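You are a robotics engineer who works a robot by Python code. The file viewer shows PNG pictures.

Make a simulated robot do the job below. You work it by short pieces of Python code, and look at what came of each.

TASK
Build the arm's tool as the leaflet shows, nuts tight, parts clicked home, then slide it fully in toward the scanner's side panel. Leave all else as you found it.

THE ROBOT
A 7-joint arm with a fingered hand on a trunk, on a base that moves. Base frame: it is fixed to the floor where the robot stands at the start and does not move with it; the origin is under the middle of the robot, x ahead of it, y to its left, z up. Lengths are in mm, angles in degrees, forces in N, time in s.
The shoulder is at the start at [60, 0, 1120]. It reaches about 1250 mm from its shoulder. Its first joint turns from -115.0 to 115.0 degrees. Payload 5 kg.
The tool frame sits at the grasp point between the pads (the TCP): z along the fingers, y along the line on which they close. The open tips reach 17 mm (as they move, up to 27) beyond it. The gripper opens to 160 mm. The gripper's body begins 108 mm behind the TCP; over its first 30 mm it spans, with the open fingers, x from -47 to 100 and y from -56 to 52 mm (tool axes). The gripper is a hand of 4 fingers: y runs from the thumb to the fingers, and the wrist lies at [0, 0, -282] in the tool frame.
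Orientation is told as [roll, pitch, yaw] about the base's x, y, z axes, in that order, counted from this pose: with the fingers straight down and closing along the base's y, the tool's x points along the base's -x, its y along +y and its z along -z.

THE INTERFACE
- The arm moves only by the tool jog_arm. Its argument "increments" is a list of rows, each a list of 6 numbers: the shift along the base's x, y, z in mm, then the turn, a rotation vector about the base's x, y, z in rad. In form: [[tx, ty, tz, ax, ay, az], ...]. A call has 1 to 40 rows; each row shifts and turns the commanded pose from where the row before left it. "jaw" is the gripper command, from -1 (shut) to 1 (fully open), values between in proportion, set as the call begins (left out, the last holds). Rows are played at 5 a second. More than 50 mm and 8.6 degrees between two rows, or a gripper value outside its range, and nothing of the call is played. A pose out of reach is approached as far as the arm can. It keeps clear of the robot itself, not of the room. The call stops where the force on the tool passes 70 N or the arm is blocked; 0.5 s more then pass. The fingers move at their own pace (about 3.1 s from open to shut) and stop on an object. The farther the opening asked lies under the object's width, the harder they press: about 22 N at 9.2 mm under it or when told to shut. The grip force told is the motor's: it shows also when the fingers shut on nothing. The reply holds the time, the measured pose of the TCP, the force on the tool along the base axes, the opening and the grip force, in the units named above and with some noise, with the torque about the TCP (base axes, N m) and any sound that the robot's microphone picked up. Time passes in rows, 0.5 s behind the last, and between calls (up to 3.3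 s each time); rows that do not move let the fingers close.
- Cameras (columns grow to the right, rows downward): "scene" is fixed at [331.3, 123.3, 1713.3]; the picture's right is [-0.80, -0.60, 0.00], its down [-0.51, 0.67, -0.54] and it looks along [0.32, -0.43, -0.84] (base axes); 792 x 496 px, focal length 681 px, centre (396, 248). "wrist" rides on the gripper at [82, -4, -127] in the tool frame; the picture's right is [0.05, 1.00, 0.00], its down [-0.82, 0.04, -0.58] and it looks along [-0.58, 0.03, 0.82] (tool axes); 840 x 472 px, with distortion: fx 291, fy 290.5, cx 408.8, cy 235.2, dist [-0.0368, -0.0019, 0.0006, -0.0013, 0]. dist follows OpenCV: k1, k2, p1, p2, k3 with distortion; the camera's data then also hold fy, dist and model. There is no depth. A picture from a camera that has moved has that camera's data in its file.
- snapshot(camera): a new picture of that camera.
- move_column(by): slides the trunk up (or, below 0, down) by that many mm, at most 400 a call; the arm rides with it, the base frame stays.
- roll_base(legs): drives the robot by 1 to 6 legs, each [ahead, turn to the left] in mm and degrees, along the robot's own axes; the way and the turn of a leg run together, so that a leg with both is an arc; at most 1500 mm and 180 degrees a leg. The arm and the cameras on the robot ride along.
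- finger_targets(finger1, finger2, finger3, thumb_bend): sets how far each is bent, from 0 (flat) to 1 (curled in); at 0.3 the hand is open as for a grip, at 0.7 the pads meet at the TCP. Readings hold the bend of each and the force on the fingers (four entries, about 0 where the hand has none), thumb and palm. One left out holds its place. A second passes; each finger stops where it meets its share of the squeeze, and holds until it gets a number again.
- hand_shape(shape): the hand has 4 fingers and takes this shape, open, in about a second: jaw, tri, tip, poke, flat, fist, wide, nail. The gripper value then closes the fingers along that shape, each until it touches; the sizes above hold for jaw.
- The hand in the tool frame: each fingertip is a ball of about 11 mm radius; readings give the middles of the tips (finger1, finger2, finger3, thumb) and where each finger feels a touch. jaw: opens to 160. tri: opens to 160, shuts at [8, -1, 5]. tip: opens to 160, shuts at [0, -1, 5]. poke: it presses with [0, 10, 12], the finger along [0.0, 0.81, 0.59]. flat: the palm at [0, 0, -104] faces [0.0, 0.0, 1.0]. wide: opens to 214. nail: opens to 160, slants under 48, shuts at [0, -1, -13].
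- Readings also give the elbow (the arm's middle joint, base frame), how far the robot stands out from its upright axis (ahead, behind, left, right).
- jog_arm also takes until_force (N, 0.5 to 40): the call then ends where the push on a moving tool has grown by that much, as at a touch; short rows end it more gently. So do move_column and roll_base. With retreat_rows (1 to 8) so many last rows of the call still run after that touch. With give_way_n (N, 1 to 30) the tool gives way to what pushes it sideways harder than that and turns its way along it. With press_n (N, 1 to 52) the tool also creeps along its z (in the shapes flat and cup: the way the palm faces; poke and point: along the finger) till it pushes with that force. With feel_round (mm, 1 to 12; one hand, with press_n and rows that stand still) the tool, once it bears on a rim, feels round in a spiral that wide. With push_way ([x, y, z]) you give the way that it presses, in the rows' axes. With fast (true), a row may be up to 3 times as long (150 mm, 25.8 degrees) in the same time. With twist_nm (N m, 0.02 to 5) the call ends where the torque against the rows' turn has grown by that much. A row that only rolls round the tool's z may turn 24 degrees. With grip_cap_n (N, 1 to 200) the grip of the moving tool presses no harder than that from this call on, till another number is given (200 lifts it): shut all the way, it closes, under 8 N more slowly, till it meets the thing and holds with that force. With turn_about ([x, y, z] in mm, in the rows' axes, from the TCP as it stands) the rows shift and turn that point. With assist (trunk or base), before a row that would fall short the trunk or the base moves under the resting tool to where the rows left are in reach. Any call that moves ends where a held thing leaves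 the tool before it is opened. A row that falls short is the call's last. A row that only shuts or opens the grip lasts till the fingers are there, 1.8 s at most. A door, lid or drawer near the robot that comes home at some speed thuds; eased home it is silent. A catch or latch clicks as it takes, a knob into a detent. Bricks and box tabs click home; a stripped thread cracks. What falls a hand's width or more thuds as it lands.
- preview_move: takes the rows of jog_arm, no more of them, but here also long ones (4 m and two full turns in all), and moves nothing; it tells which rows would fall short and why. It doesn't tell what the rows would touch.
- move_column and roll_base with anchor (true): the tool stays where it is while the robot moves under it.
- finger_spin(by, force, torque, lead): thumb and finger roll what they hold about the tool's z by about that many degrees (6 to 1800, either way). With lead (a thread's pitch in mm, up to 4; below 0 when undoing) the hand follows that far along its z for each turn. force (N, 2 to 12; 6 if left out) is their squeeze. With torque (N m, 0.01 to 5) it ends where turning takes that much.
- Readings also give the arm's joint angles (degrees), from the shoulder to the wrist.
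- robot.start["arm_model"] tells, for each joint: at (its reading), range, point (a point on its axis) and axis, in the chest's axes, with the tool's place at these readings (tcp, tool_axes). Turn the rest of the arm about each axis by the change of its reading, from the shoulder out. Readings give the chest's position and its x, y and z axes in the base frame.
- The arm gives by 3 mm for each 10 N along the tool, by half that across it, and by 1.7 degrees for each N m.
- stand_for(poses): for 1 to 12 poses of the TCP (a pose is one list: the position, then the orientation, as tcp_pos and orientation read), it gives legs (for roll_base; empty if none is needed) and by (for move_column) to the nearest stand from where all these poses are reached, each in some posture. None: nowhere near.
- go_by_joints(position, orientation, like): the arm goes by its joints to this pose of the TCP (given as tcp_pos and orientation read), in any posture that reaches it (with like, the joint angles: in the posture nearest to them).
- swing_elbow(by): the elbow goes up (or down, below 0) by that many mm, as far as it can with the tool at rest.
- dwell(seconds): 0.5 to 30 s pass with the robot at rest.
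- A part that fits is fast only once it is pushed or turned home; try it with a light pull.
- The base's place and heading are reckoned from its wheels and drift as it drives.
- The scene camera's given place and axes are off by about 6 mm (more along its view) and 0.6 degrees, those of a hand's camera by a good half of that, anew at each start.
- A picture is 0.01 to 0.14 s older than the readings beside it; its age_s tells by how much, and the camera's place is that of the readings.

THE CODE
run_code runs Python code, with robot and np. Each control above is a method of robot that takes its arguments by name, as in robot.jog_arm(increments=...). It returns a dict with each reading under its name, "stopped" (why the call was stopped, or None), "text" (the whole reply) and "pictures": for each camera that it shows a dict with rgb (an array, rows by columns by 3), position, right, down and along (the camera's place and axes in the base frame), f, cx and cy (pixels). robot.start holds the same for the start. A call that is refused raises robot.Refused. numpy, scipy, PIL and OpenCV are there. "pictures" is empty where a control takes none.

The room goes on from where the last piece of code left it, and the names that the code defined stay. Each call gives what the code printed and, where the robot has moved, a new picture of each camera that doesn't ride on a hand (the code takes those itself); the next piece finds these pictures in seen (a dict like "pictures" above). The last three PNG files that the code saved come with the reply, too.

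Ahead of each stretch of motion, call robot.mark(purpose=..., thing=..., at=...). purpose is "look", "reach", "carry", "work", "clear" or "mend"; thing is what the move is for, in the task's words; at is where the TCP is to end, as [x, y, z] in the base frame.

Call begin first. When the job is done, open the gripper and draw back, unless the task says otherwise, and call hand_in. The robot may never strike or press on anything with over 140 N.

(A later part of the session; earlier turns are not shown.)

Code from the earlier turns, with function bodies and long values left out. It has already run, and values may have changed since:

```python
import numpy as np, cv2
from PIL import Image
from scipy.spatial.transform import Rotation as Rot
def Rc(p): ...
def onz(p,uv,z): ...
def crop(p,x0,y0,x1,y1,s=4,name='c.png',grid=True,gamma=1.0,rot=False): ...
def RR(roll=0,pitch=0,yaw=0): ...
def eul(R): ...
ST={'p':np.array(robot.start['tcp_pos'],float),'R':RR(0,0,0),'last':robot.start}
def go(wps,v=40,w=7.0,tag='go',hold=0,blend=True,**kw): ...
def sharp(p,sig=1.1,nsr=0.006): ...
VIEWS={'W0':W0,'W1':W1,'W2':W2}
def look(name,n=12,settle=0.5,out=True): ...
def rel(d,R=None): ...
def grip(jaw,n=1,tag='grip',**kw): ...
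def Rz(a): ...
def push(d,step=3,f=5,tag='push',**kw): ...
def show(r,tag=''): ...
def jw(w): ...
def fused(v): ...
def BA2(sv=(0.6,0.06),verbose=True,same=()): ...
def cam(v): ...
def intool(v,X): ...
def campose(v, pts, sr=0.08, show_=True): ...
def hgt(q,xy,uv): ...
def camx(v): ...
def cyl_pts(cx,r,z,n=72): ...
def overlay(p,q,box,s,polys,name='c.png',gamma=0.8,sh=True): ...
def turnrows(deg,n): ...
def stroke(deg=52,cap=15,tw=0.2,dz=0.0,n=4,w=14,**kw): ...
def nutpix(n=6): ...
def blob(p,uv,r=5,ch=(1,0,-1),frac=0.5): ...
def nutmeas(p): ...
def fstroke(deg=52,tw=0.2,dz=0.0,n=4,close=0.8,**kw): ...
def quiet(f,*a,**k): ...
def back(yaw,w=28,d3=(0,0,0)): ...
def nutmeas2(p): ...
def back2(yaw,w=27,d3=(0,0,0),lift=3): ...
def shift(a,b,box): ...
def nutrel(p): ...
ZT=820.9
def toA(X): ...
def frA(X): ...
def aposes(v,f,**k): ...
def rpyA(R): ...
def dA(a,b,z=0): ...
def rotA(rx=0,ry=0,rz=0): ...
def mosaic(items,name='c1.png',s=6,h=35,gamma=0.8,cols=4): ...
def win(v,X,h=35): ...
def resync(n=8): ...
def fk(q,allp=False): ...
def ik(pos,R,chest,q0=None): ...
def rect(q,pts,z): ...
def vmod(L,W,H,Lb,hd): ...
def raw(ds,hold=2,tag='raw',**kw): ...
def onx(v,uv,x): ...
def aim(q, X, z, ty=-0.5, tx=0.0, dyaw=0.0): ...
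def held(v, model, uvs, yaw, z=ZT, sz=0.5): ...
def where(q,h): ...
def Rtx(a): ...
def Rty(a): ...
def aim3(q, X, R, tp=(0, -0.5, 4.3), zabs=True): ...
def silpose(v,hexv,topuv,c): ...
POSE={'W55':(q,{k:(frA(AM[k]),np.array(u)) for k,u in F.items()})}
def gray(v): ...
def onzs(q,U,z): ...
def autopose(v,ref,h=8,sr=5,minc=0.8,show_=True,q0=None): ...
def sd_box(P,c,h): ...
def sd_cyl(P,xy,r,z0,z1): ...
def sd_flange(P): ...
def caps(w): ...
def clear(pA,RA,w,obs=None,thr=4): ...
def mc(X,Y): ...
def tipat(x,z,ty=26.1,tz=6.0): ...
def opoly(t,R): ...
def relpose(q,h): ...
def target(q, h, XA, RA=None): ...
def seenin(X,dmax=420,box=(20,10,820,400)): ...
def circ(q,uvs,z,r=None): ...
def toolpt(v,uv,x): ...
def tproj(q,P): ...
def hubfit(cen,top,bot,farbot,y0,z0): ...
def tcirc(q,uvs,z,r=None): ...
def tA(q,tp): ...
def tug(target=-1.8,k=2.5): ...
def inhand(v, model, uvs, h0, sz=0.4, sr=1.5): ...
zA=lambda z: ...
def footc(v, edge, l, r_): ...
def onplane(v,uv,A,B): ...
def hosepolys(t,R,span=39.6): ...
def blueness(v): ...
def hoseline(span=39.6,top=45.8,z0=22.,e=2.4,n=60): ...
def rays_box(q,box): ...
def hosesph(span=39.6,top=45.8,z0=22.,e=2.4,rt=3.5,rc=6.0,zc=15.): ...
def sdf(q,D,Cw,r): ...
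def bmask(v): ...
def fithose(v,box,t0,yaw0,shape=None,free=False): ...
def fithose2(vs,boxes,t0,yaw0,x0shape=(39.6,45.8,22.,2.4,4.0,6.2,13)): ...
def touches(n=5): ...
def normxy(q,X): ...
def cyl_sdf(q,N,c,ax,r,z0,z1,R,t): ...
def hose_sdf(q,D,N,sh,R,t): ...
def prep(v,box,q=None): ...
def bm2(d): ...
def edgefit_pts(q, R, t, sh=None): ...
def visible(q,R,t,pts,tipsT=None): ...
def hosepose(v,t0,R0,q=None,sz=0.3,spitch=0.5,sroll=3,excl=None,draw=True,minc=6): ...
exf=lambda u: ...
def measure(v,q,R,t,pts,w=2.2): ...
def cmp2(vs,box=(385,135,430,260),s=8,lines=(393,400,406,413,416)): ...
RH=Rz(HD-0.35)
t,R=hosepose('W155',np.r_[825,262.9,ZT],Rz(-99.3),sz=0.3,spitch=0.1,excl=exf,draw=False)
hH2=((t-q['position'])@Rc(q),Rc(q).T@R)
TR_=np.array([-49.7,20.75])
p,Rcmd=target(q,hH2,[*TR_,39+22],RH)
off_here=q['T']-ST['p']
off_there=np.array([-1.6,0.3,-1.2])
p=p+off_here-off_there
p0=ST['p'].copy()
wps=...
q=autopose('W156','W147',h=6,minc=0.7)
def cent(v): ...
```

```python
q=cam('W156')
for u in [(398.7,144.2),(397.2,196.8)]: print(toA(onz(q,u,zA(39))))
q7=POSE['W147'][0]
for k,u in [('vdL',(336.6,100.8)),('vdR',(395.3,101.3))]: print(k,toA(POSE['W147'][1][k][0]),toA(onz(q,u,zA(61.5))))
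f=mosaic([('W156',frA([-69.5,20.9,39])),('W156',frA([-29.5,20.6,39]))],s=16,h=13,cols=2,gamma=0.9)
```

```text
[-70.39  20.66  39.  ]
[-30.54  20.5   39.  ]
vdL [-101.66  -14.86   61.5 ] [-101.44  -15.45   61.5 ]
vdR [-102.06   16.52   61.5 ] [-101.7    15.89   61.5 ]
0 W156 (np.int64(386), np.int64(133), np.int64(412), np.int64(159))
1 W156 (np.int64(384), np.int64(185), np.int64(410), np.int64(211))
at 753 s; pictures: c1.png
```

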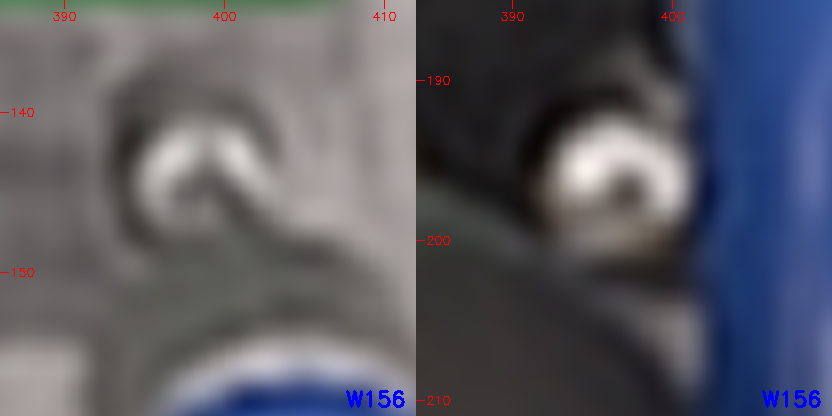

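```python
fe={'vdL':(61.5,(336.6,100.8)),'vdR':(61.5,(395.3,101.3)),'vRf':(61,(407.3,132.6)),'vRf2':(61,(381.6,132.6)),'vLf':(61,(353.8,132.6)),'vLf2':(61,(326,132.6)),'col1':(45,(334.8,143)),'far1':(43,(346,197)),'vRr':(61,(409,63)),'vLr':(61,(319,62))}
POSE['W156']=(q,{k:(onz(q,u,zA(z)),np.array(u)) for k,(z,u) in fe.items()})
r=go([rel(dA(-1.3,0,-15.6))],v=12,hold=2)
look('W157',out=False)
q=autopose('W157','W156',h=6,minc=0.75);where(cam('W157'),hH2);where(q,hH2)
crop(sharp(VIEWS['W157']),300,80,480,260,6,'c.png',gamma=0.8)
```

```text
go t 753.8 pos [570.4, -399.0, 964.9] ori [7.4, -0.2, -85.9] F [-0.1, 0.6, -0.7] T [0.02, 0.02, 0.01] w 5.5 g 7.1
   >> mean force: [-0.12, 0.18, -0.37] | touch: [-, [0.1, 5.2, 4.5], -, [-0.2, -4.2, 4.3]]
   err [-1.52  1.19 -2.14] q [40.7, 29.6, 3.2, 104.6, 5.0, 40.4, -45.9]
W157 tcp [570.5, -399.0, 964.9] [7.4, -0.2, -85.9] camtcp [ 570.61 -399.78  962.45] [  7.43  -0.07 -86.07] w 5.5 F [0.9, 0.3, -0.5]
 matched ['vdL', 'vdR', 'vRf2', 'vLf', 'vLf2', 'col1', 'vRr', 'vLr']
 campose W157 [ 0.16 -1.15 -0.89 -0.   -0.    0.01] T [ 570.72 -400.51  963.77] res [0.3 0.3 1.2 0.5 0.7 0.1 0.8 1. ]
 part in A [-51.32  21.18  44.21] [ 0.19 -0.24 -0.48]
 part in A [-50.15  21.26  43.33] [ 0.19 -0.24 -0.47]
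at 754 s; pictures: scene, c.png
```

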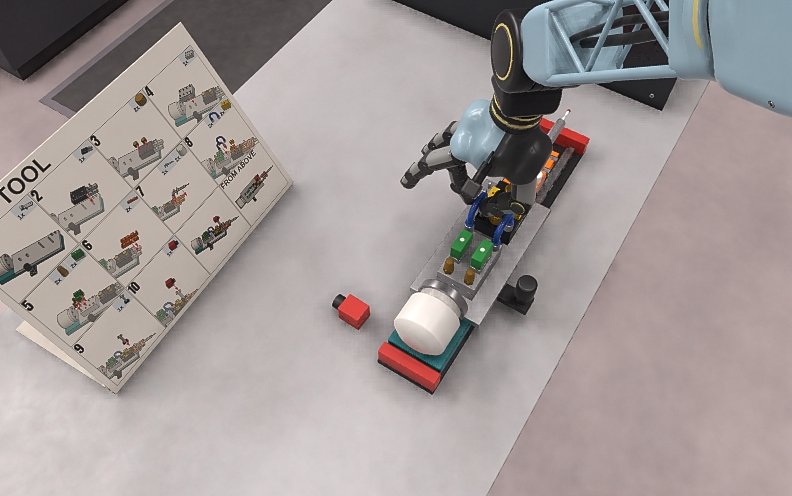

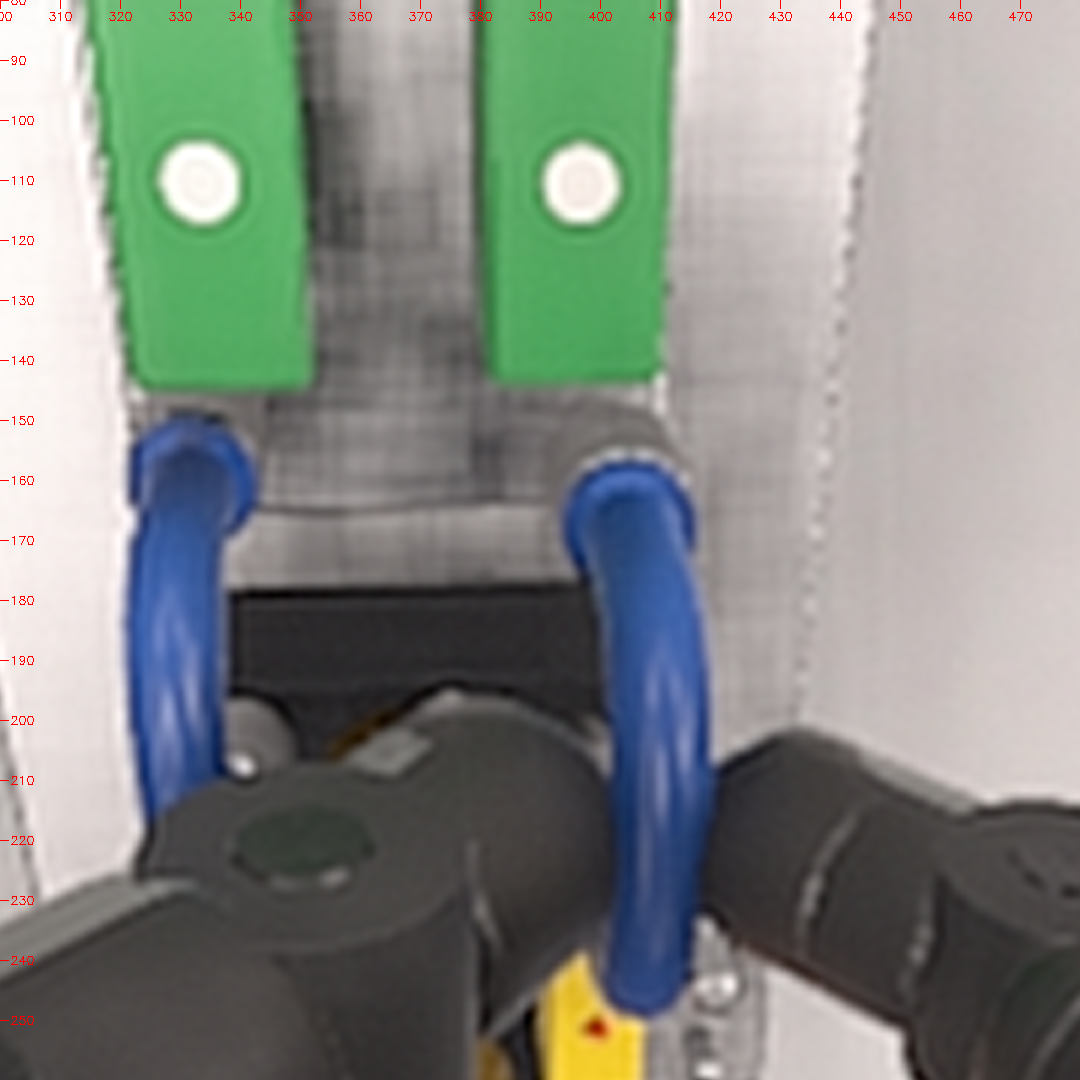

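```python
r=raw([dA(0.1,-0.3,-1.5),dA(0,0,-2),dA(0,0,-2),dA(0,0,-1.5)],hold=2)
look('W158',out=False)
q=autopose('W158','W156',h=6,minc=0.75);where(q,hH2)
cmp2(['W157','W158'],s=8);print(cent('W158')-cent('W157'))
```

```text
raw t 755.6 pos [569.9, -398.2, 957.1] ori [7.4, -0.2, -85.9] F [-0.2, -0.5, -0.9] T [-0.02, 0.0, 0.02] w 6.4 g 7.0
   >> mean force: [0.09, -0.25, -0.1] | touch: [-, [0.5, 5.5, 5.3], -, [0.1, -4.0, 4.3]]
W158 tcp [569.9, -398.2, 957.1] [7.4, -0.2, -85.9] camtcp [ 571.22 -400.94  956.32] [  7.39  -0.06 -86.01] w 6.4 F [-0.4, 1.3, 0.0]
 matched ['vdL', 'vdR', 'vRf', 'vLf', 'vLf2', 'col1']
 campose W158 [-0.34 -1.95 -0.   -0.02 -0.    0.  ] T [ 570.17 -401.43  957.14] res [0.1 0.2 0.1 0.3 0.1 0.3]
 part in A [-49.26  20.62  36.7 ] [ 0.17 -0.26 -0.44]
[ 0.9   0.65  0.5   0.07 -0.46 -0.36 -0.66 -0.99 -0.95 -0.48 -0.4 ]
at 756 s; pictures: scene, cmp.png
```

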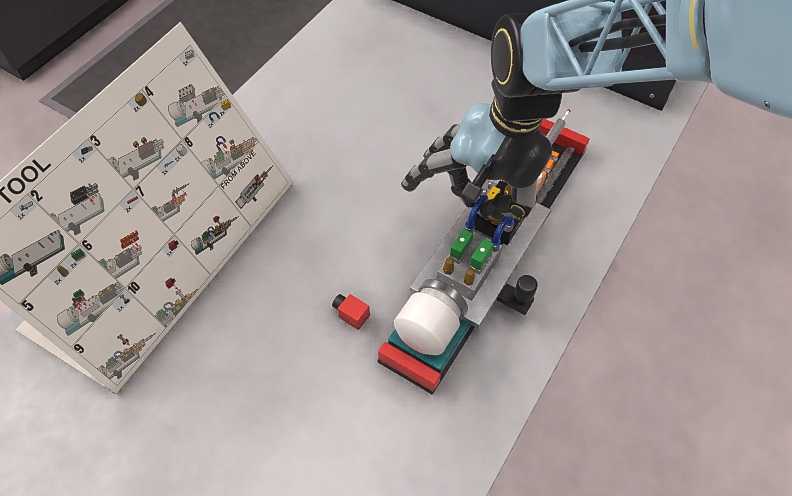

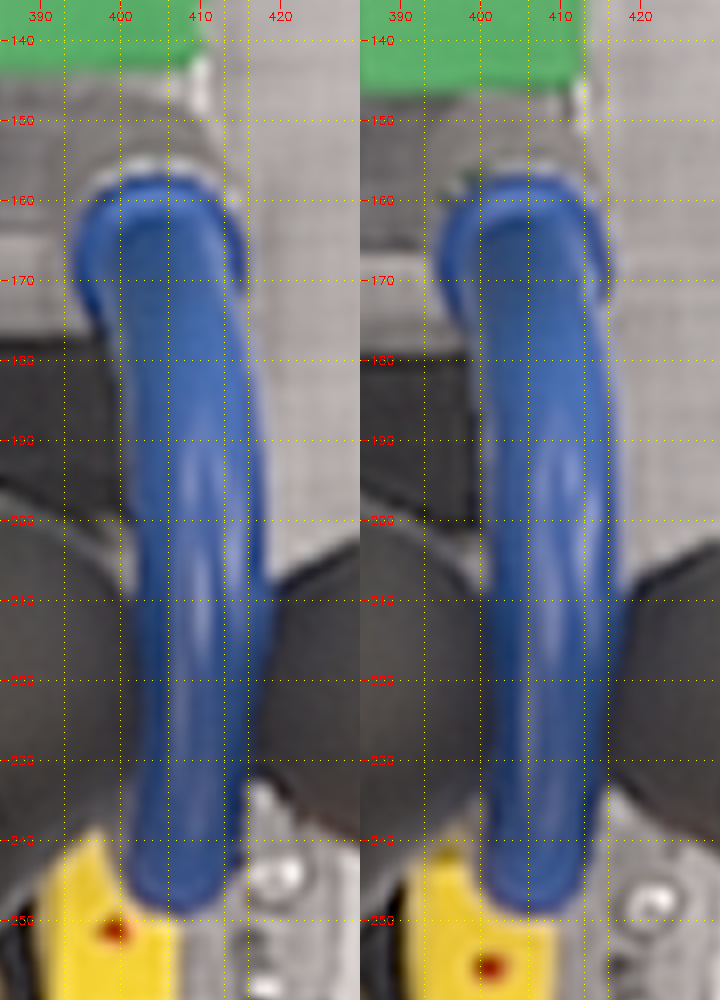

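```python
r=raw([dA(-0.1,0.7,-1.2),dA(0,0,-1.6)],hold=2)
look('W159',out=False)
q=autopose('W159','W156',h=6,minc=0.75);where(q,hH2)
cmp2(['W157','W159'],s=8);print(cent('W159')-cent('W157'));print(ST['last']['fingertips'],ST['last']['finger forces'])
```

```text
raw t 757.0 pos [570.0, -400.1, 954.9] ori [7.4, -0.2, -85.9] F [1.0, -0.3, 0.1] T [-0.01, 0.01, 0.01] w 6.4 g 7.1
   >> mean force: [0.12, -0.02, -0.27] | touch: [-, [-0.6, 4.3, 5.1], -, [-0.5, -4.3, 3.5]]
W159 tcp [570.1, -400.1, 954.9] [7.4, -0.2, -85.9] camtcp [ 569.63 -401.43  954.24] [  7.48  -0.05 -86.06] w 6.4 F [0.1, -0.4, -0.4]
 matched ['vdL', 'vdR', 'vRf', 'vLf', 'vLf2', 'col1', 'vRr', 'vLr']
 campose W159 [ 0.03 -0.76 -0.56  0.01 -0.01 -0.01] T [ 569.92 -401.43  954.35] res [0.3 0.6 0.2 0.7 0.4 0.1 1.  1.4]
 part in A [-49.31  20.41  33.91] [ 0.22 -0.22 -0.48]
[ 0.98  0.61  0.48  0.48 -0.31 -0.41 -0.62 -0.89 -0.93 -0.41 -0.31]
[[30.1, 96.4, 4.4], [-0.1, 13.0, 6.0], [-29.6, 95.9, 5.4], [0.3, -14.7, 4.6]] [0.0, 6.6, 0.1, 0.0, 6.6, 0.0]
at 758 s; pictures: scene, cmp.png
```

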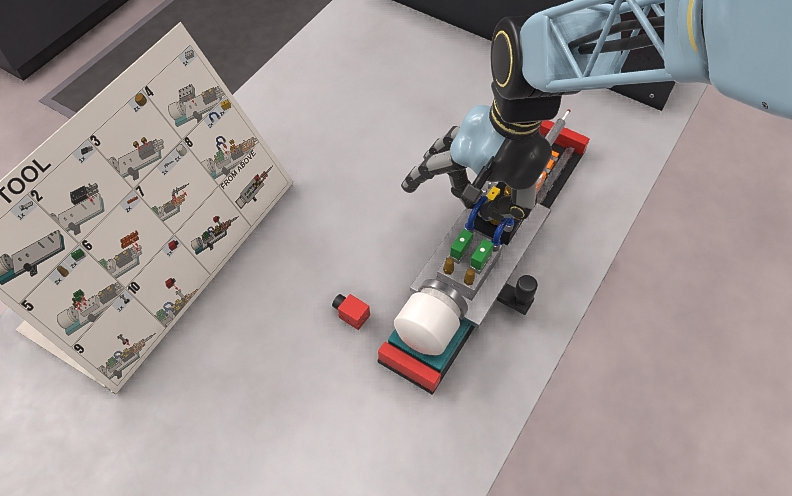

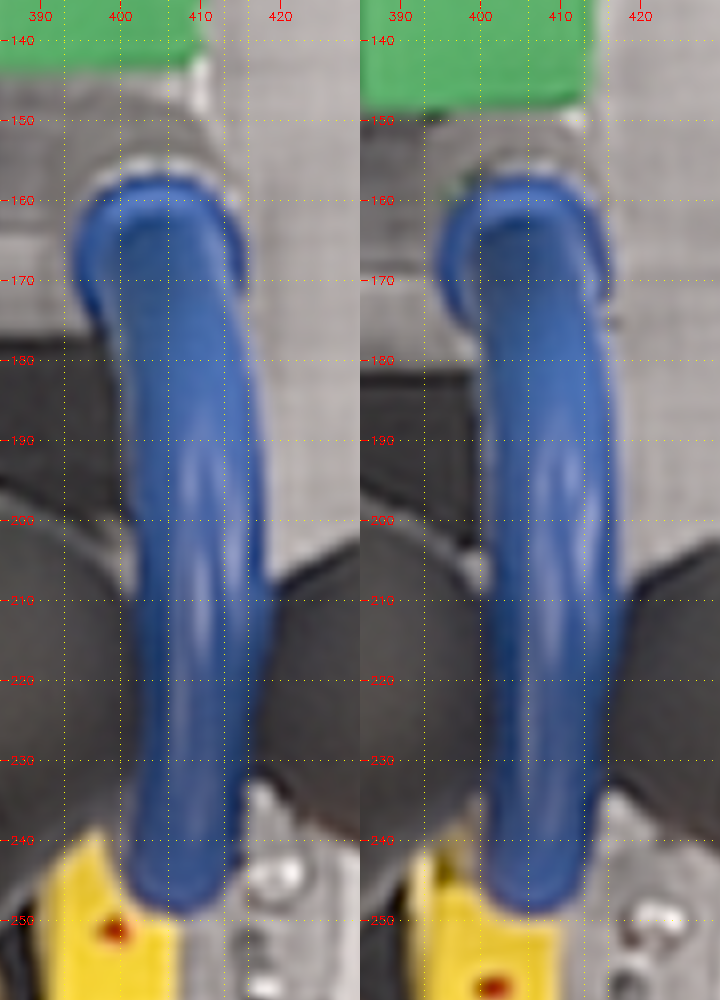

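```python
robot.mark(purpose='work',thing='second blue hose',at=[570.5,-400.5,949.5])
r=push(dA(0,0.6,-14),step=1.5,f=13,grip_cap_n=200)
look('W160',out=False)
print(ST['last']['text'][:520])
q=autopose('W160','W156',h=6,minc=0.75);where(q,hH2)
crop(sharp(VIEWS['W160']),300,90,480,270,5,'c.png',gamma=0.8)
```

```text
push t 760.4 pos [569.9, -400.5, 948.8] ori [7.4, -0.2, -85.9] F [0.4, -0.6, 2.6] T [0.0, 0.0, -0.01] w 5.3 g 22.4
   >> touch: [-, [0.0, 5.3, 3.2], -, [0.5, -2.8, 2.7]] | heard: snap | stopped in row 10: the force on the tool changed by as much as was asked; the commanded pose now lies on the row's line, as far along as the tool got
W160 tcp [569.9, -400.5, 948.8] [7.4, -0.2, -85.9] camtcp [ 570.21 -400.65  947.63] [  7.45  -0.12 -85.97] w 5.3 F [1.3, 0.1, 2.9]
clock: 760.9
tcp_pos: [569.9, -400.5, 948.8]
orientation: [7.4, -0.2, -85.9]
force: [1.3, 0.1, 2.9]
mean force: [-0.29, 0.09, 2.88]
torque: [-0.01, 0.03, -0.02]
gripper_width: 5.3
grip_force: 21.4
shape: tip
bend: [0.27, 0.7, 0.26, 0.69]
finger forces: [0.1, 21.8, 0.0, 0.0, 21.7, 0.0]
fingertips: [[30.1, 96.4, 4.4], [0.0, 11.8, 5.1], [-29.7, 95.2, 5.5], [0.5, -12.2, 3.1]]
touch: [-, [0.7, 5.2, 3.9], -, [-0.1, -3.8, 2.9]]
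joint angles: [40.8, 30.8, 3.2, 105.0, 5.1, 38.8, -46.2]
elbow: [250.6, -188.4, 1529.9]
trunk t
 matched ['vdL', 'vdR', 'vLf', 'vLf2', 'col1', 'vRr', 'vLr']
 campose W160 [ 0.45 -0.72 -0.68 -0.01 -0.02 -0.14] T [ 570.33 -401.37  948.09] res [0.1 0.8 0.5 0.8 0.2 1.4 1.3]
 part in A [-49.29  20.82  27.65] [ 0.22 -0.28 -0.56]
at 761 s; pictures: scene, c.png
```

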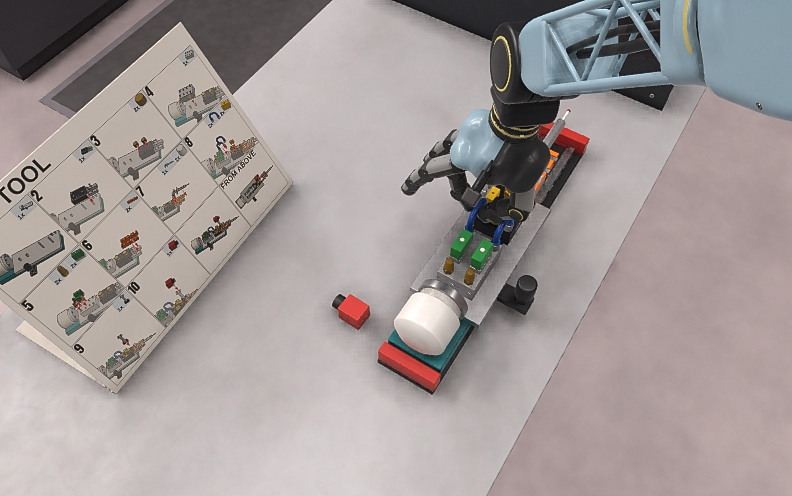

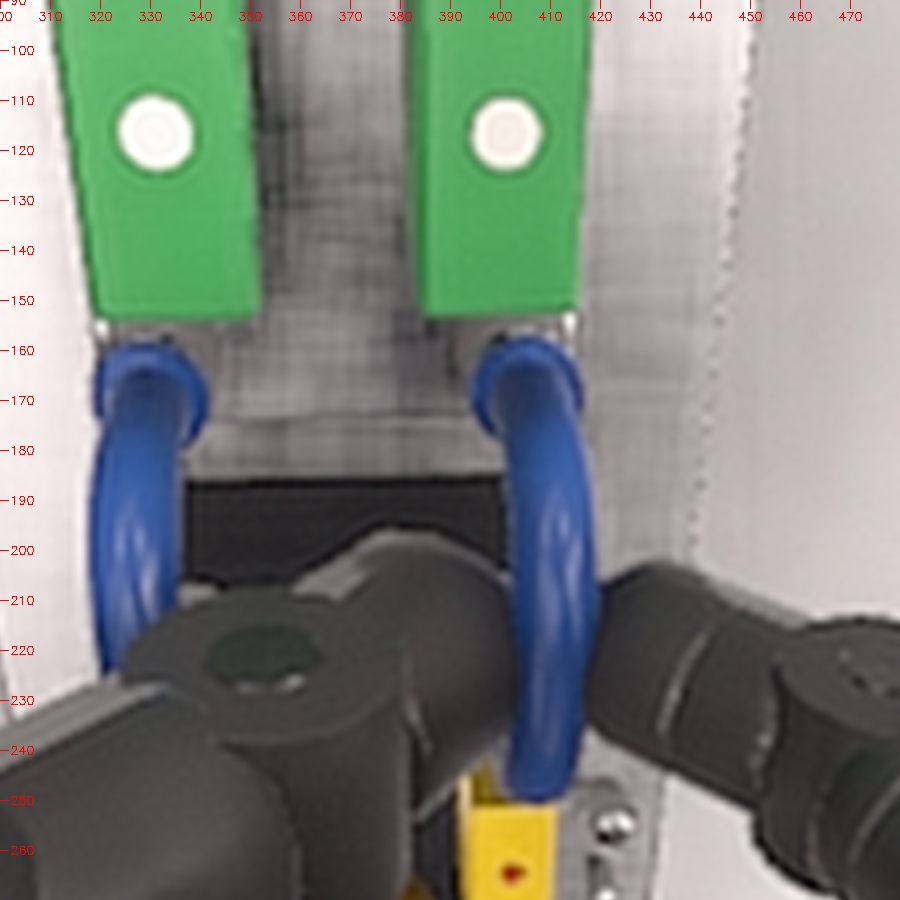

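```python
r=tug(target=-1.8,k=2.5)
print(seenin([678,278,870],450))
```

```text
unload t 761.7 pos [570.2, -400.3, 949.1] ori [7.4, -0.2, -86.0] F [-1.5, -0.8, 0.3] T [0.0, -0.04, -0.01] w 5.1 g 22.5
   >> mean force: [-1.32, -0.85, 1.02] | touch: [-, [0.4, 4.5, 4.2], -, [-0.1, -4.0, 2.5]]
tug t 762.4 pos [570.1, -399.4, 947.2] ori [7.4, -0.2, -86.0] F [-0.9, -3.6, 1.0] T [-0.03, 0.0, 0.01] w 5.1 g 22.0
   >> mean force: [-0.6, -3.19, 0.31] | touch: [-, [-0.6, 5.6, 3.9], -, [0.1, -4.1, 2.3]]
tug t 763.1 pos [570.1, -399.5, 947.5] ori [7.3, -0.2, -85.8] F [-1.3, -1.0, -2.0] T [0.05, 0.02, 0.0] w 5.0 g 22.0
   >> mean force: [-0.56, -1.66, -1.75] | touch: [-, [0.2, 5.3, 4.8], -, [-0.3, -4.6, 2.6]]
[('W3', 455, 60, 249), ('W4', 126, 149, 239), ('W5', 23, 189, 210), ('W29', 450, 11, 107), ('W63', 770, 147, 273), ('W153', 170, 207, 229), ('W154', 124, 240, 207), ('W155', 119, 245, 205)]
at 763 s; pictures: scene
```

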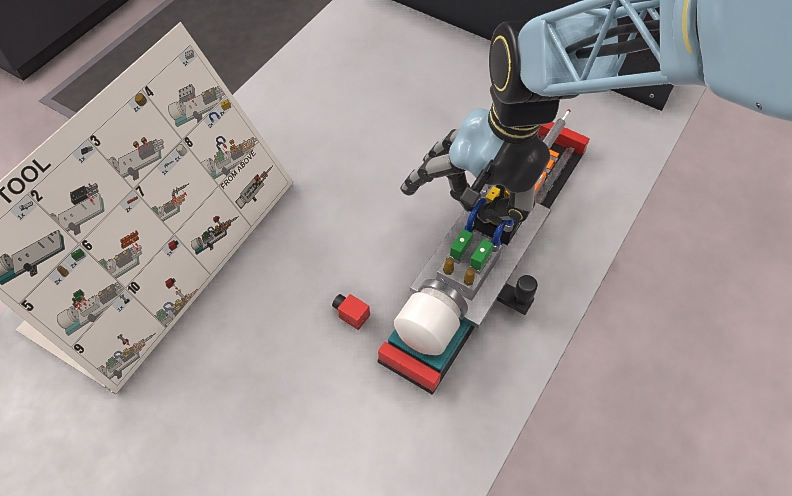

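```python
f=mosaic([(v,[678,278,868]) for v in ['W3','W4','W153','W154','W155','W63']],s=4,h=75,cols=3,name='c1.png')
print([k for k in VIEWS if not k.startswith('W')])
print(seenin([900,-100,930],700,box=(0,0,840,472))[:80])
```

```text
0 W3 (np.int64(380), np.int64(-14), np.int64(530), np.int64(136))
1 W4 (np.int64(54), np.int64(73), np.int64(204), np.int64(223))
2 W153 (np.int64(97), np.int64(131), np.int64(247), np.int64(281))
3 W154 (np.int64(52), np.int64(163), np.int64(202), np.int64(313))
4 W155 (np.int64(47), np.int64(168), np.int64(197), np.int64(318))
5 W63 (np.int64(692), np.int64(71), np.int64(842), np.int64(221))
['S0', 'S1', 'S2']
[('W1', 617, 423, 573), ('W2', 586, 191, 224), ('W3', 524, 408, 502), ('W15', 85, 431, 549), ('W38', 816, 394, 482), ('W39', 819, 390, 483), ('W45', 810, 422, 471), ('W52', 827, 446, 580), ('W53', 828, 445, 581), ('W54', 828, 445, 581), ('W63', 814, 413, 650), ('W111', 297, 464, 354), ('W122', 100, 443, 549), ('W123', 89, 462, 545), ('W124', 89, 463, 544), ('W125', 86, 467, 542), ('W127', 88, 464, 543), ('W128', 85, 470, 542), ('W129', 773, 330, 282), ('W142', 599, 460, 594), ('W153', 506, 467, 468)]
at 763 s; pictures: c1.png
```

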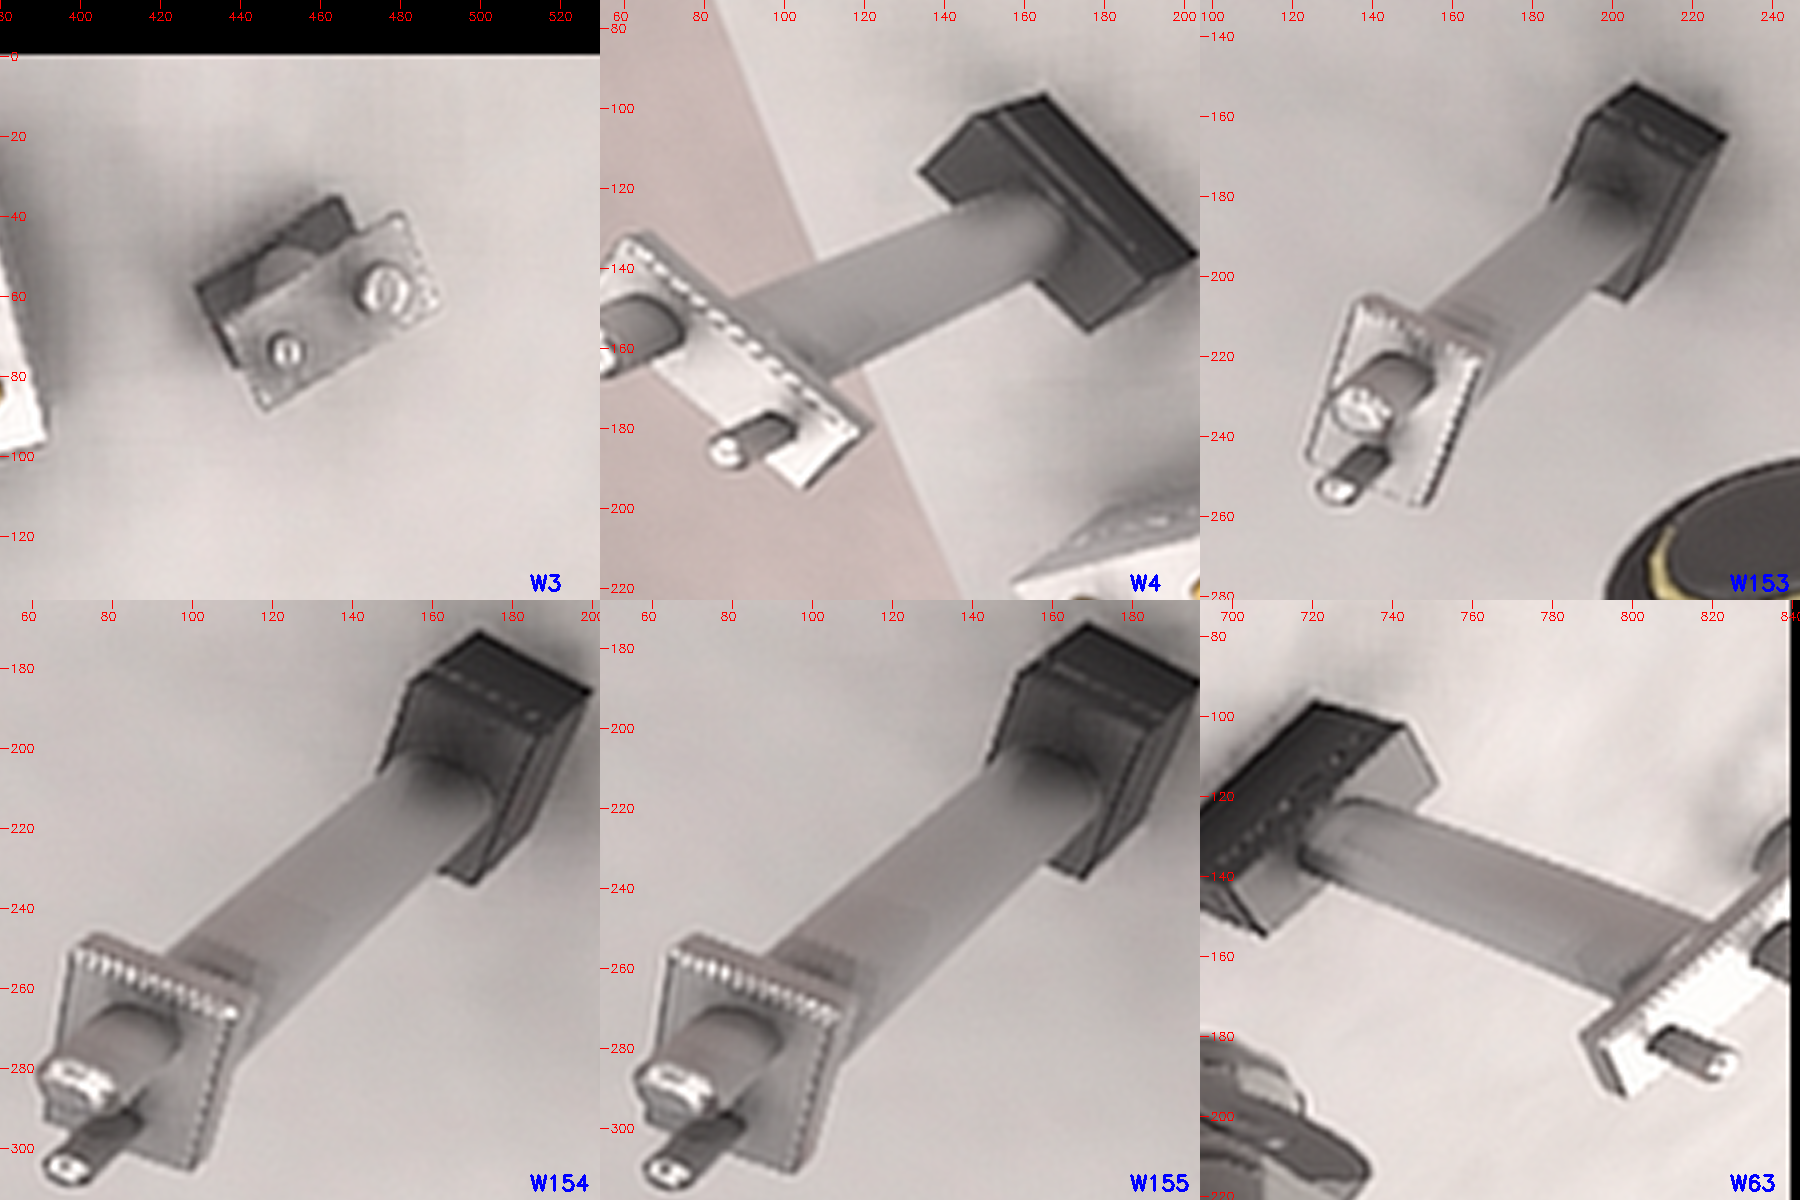

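```python
crop(sharp(VIEWS['W2']),0,0,840,472,2,'w.png')
```

```text
at 763 s; pictures: w.png
```

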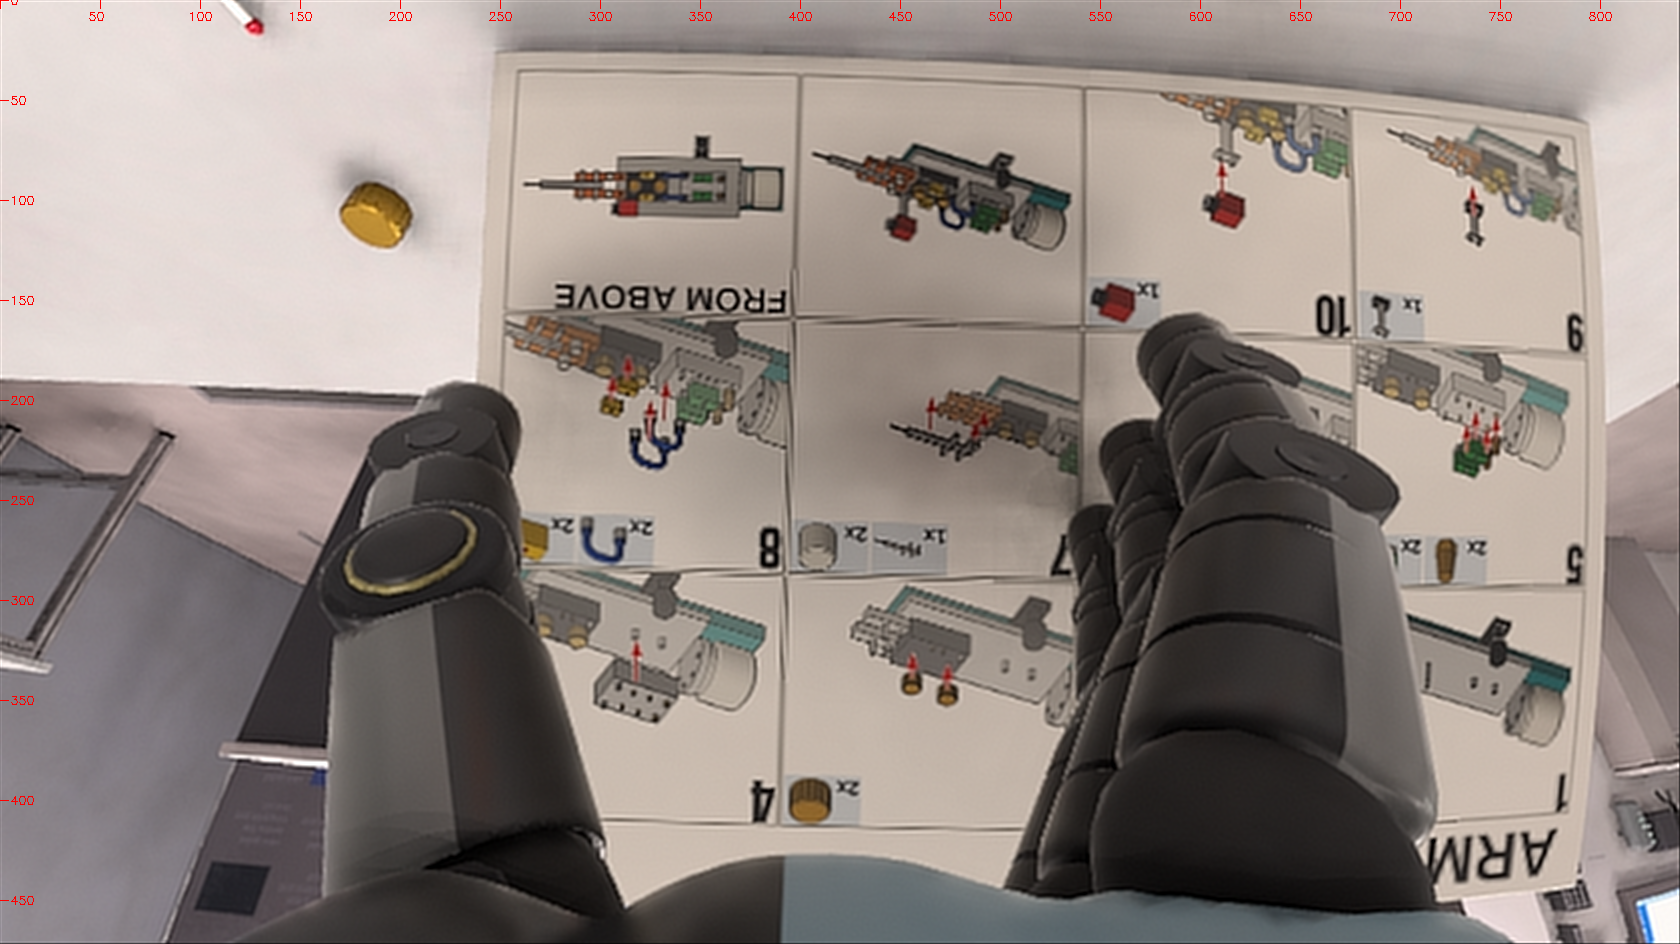

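```python
P=sharp(VIEWS['W2'])
a=crop(P,675,135,715,180,14,None,rot=True,grid=False);b=crop(P,716,85,756,130,14,None,rot=True,grid=False);c=crop(P,592,55,632,100,14,None,rot=True,grid=False)
Image.fromarray(np.concatenate([a,b,c],1)).save('c1.png')
a=crop(P,400,60,545,150,6,None,rot=True,grid=False);b=crop(P,255,50,400,140,6,None,rot=True,grid=False)
Image.fromarray(np.concatenate([a,b],1)).save('c2.png')
```

```text
at 763 s; pictures: c1.png, c2.png
```

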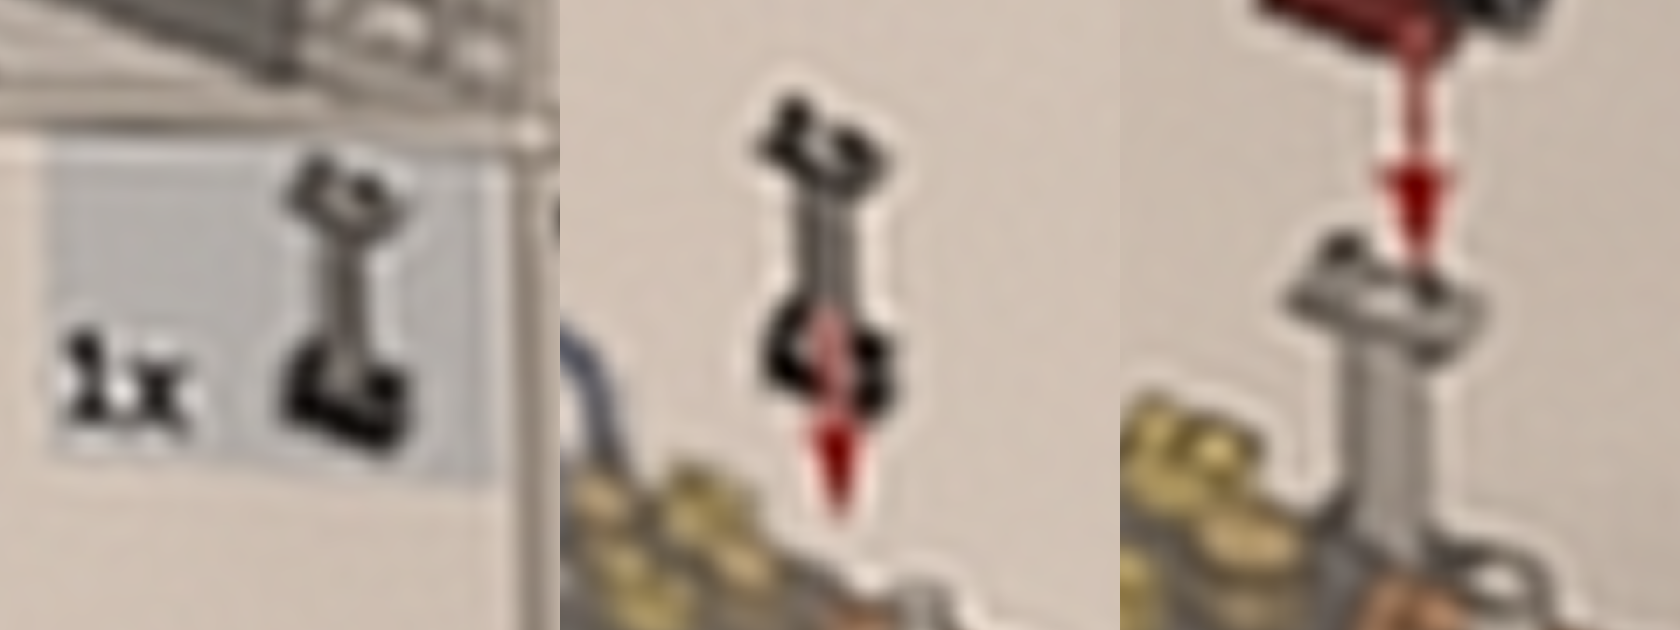

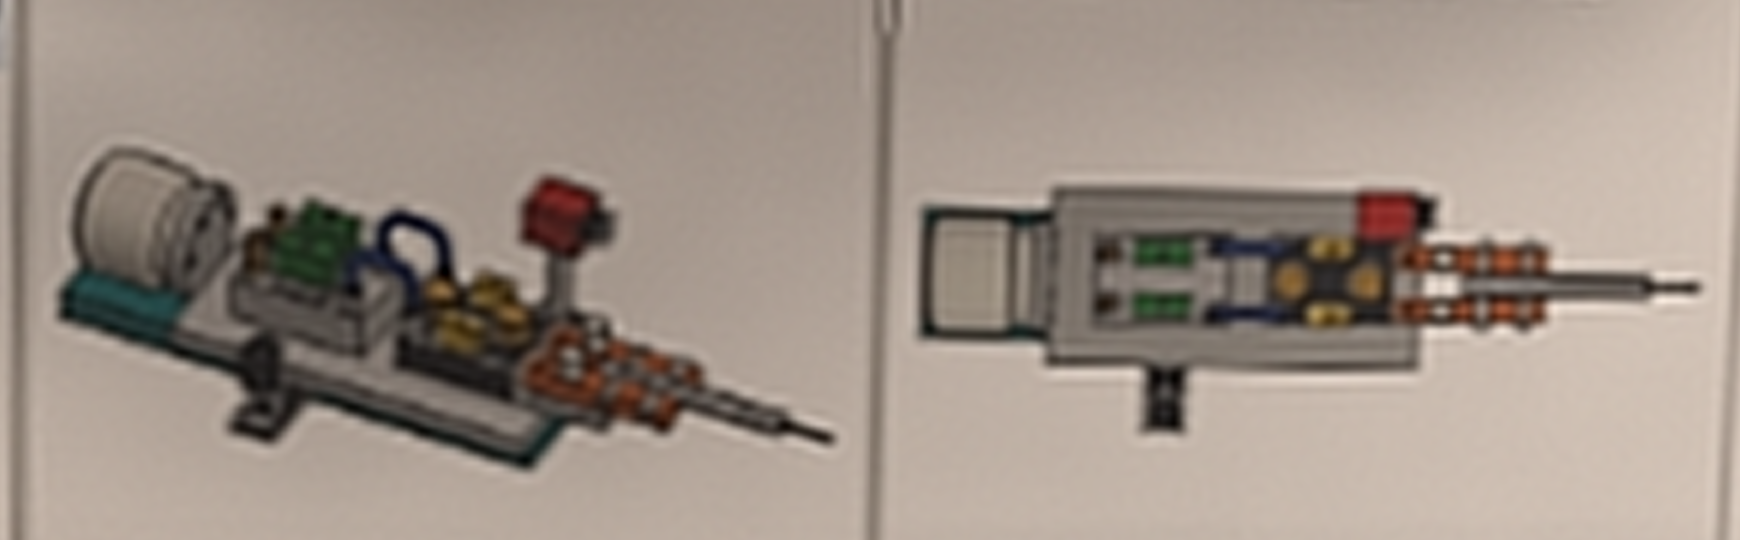

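```python
robot.mark(purpose='clear',thing='second blue hose',at=[570,-400,1000])
r=raw([[0,0,-0.4],[0,0,0]],hold=0,jaw=jw(11))
p0=ST['p'].copy()
r=go([(p0+[0.5,0,30],None),(p0+[8,35,60],None)],v=40)
PO=np.array([678.8,278.1,ZT]);R15=RR(4.5,0,-136.0)
pg=PO+[0,0,62]-R15@np.array([0,-0.5,5.0]);ph=pg+[0,0,48]+np.array([2.5,-0.5,2.5])
robot.mark(purpose='reach',thing='post',at=list(map(float,pg)))
if not r['stopped']:
    r=go([(np.array([620,-100,1015.]),RR(5,0,-105)),(np.array([665,190,990.]),R15),(ph+[-2,-12,18],R15),(ph,R15)],v=45,hold=1,jaw=jw(36))
look('W161')
crop(sharp(VIEWS['W161']),350,120,460,260,8,'c.png')
```

```text
raw t 764.3 pos [570.9, -399.7, 949.0] ori [7.4, -0.2, -86.0] F [-0.3, 0.5, -0.6] T [0.0, -0.01, -0.01] w 11.5 g 0.0
   >> touch: [-, -, -, [0.5, -3.6, 3.5]]
go t 765.6 pos [578.8, -364.1, 1010.6] ori [7.3, 0.0, -85.6] F [-0.2, -0.8, 0.4] T [0.0, -0.01, 0.02] w 10.4 g 0.1
   err [-1.77  1.04 -3.29] q [37.9, 25.1, 3.3, 105.0, 4.6, 44.3, -42.7]
go t 769.7 pos [680.1, 277.0, 932.2] ori [4.9, 0.0, -136.1] F [0.1, 0.6, -0.3] T [-0.02, 0.0, 0.01] w 34.4 g 0.1
   err [-1.27 -0.52 -6.22] q [-28.7, 36.6, -4.9, 96.3, -2.3, 45.5, 72.3]
W161 tcp [680.1, 277.1, 932.2] [4.9, 0.0, -136.1] camtcp [680.29 275.11 932.6 ] [   4.91    0.3  -136.17] w 34.4 F [-0.1, 0.0, -0.5]
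at 770 s; pictures: scene, w.png, c.png
```

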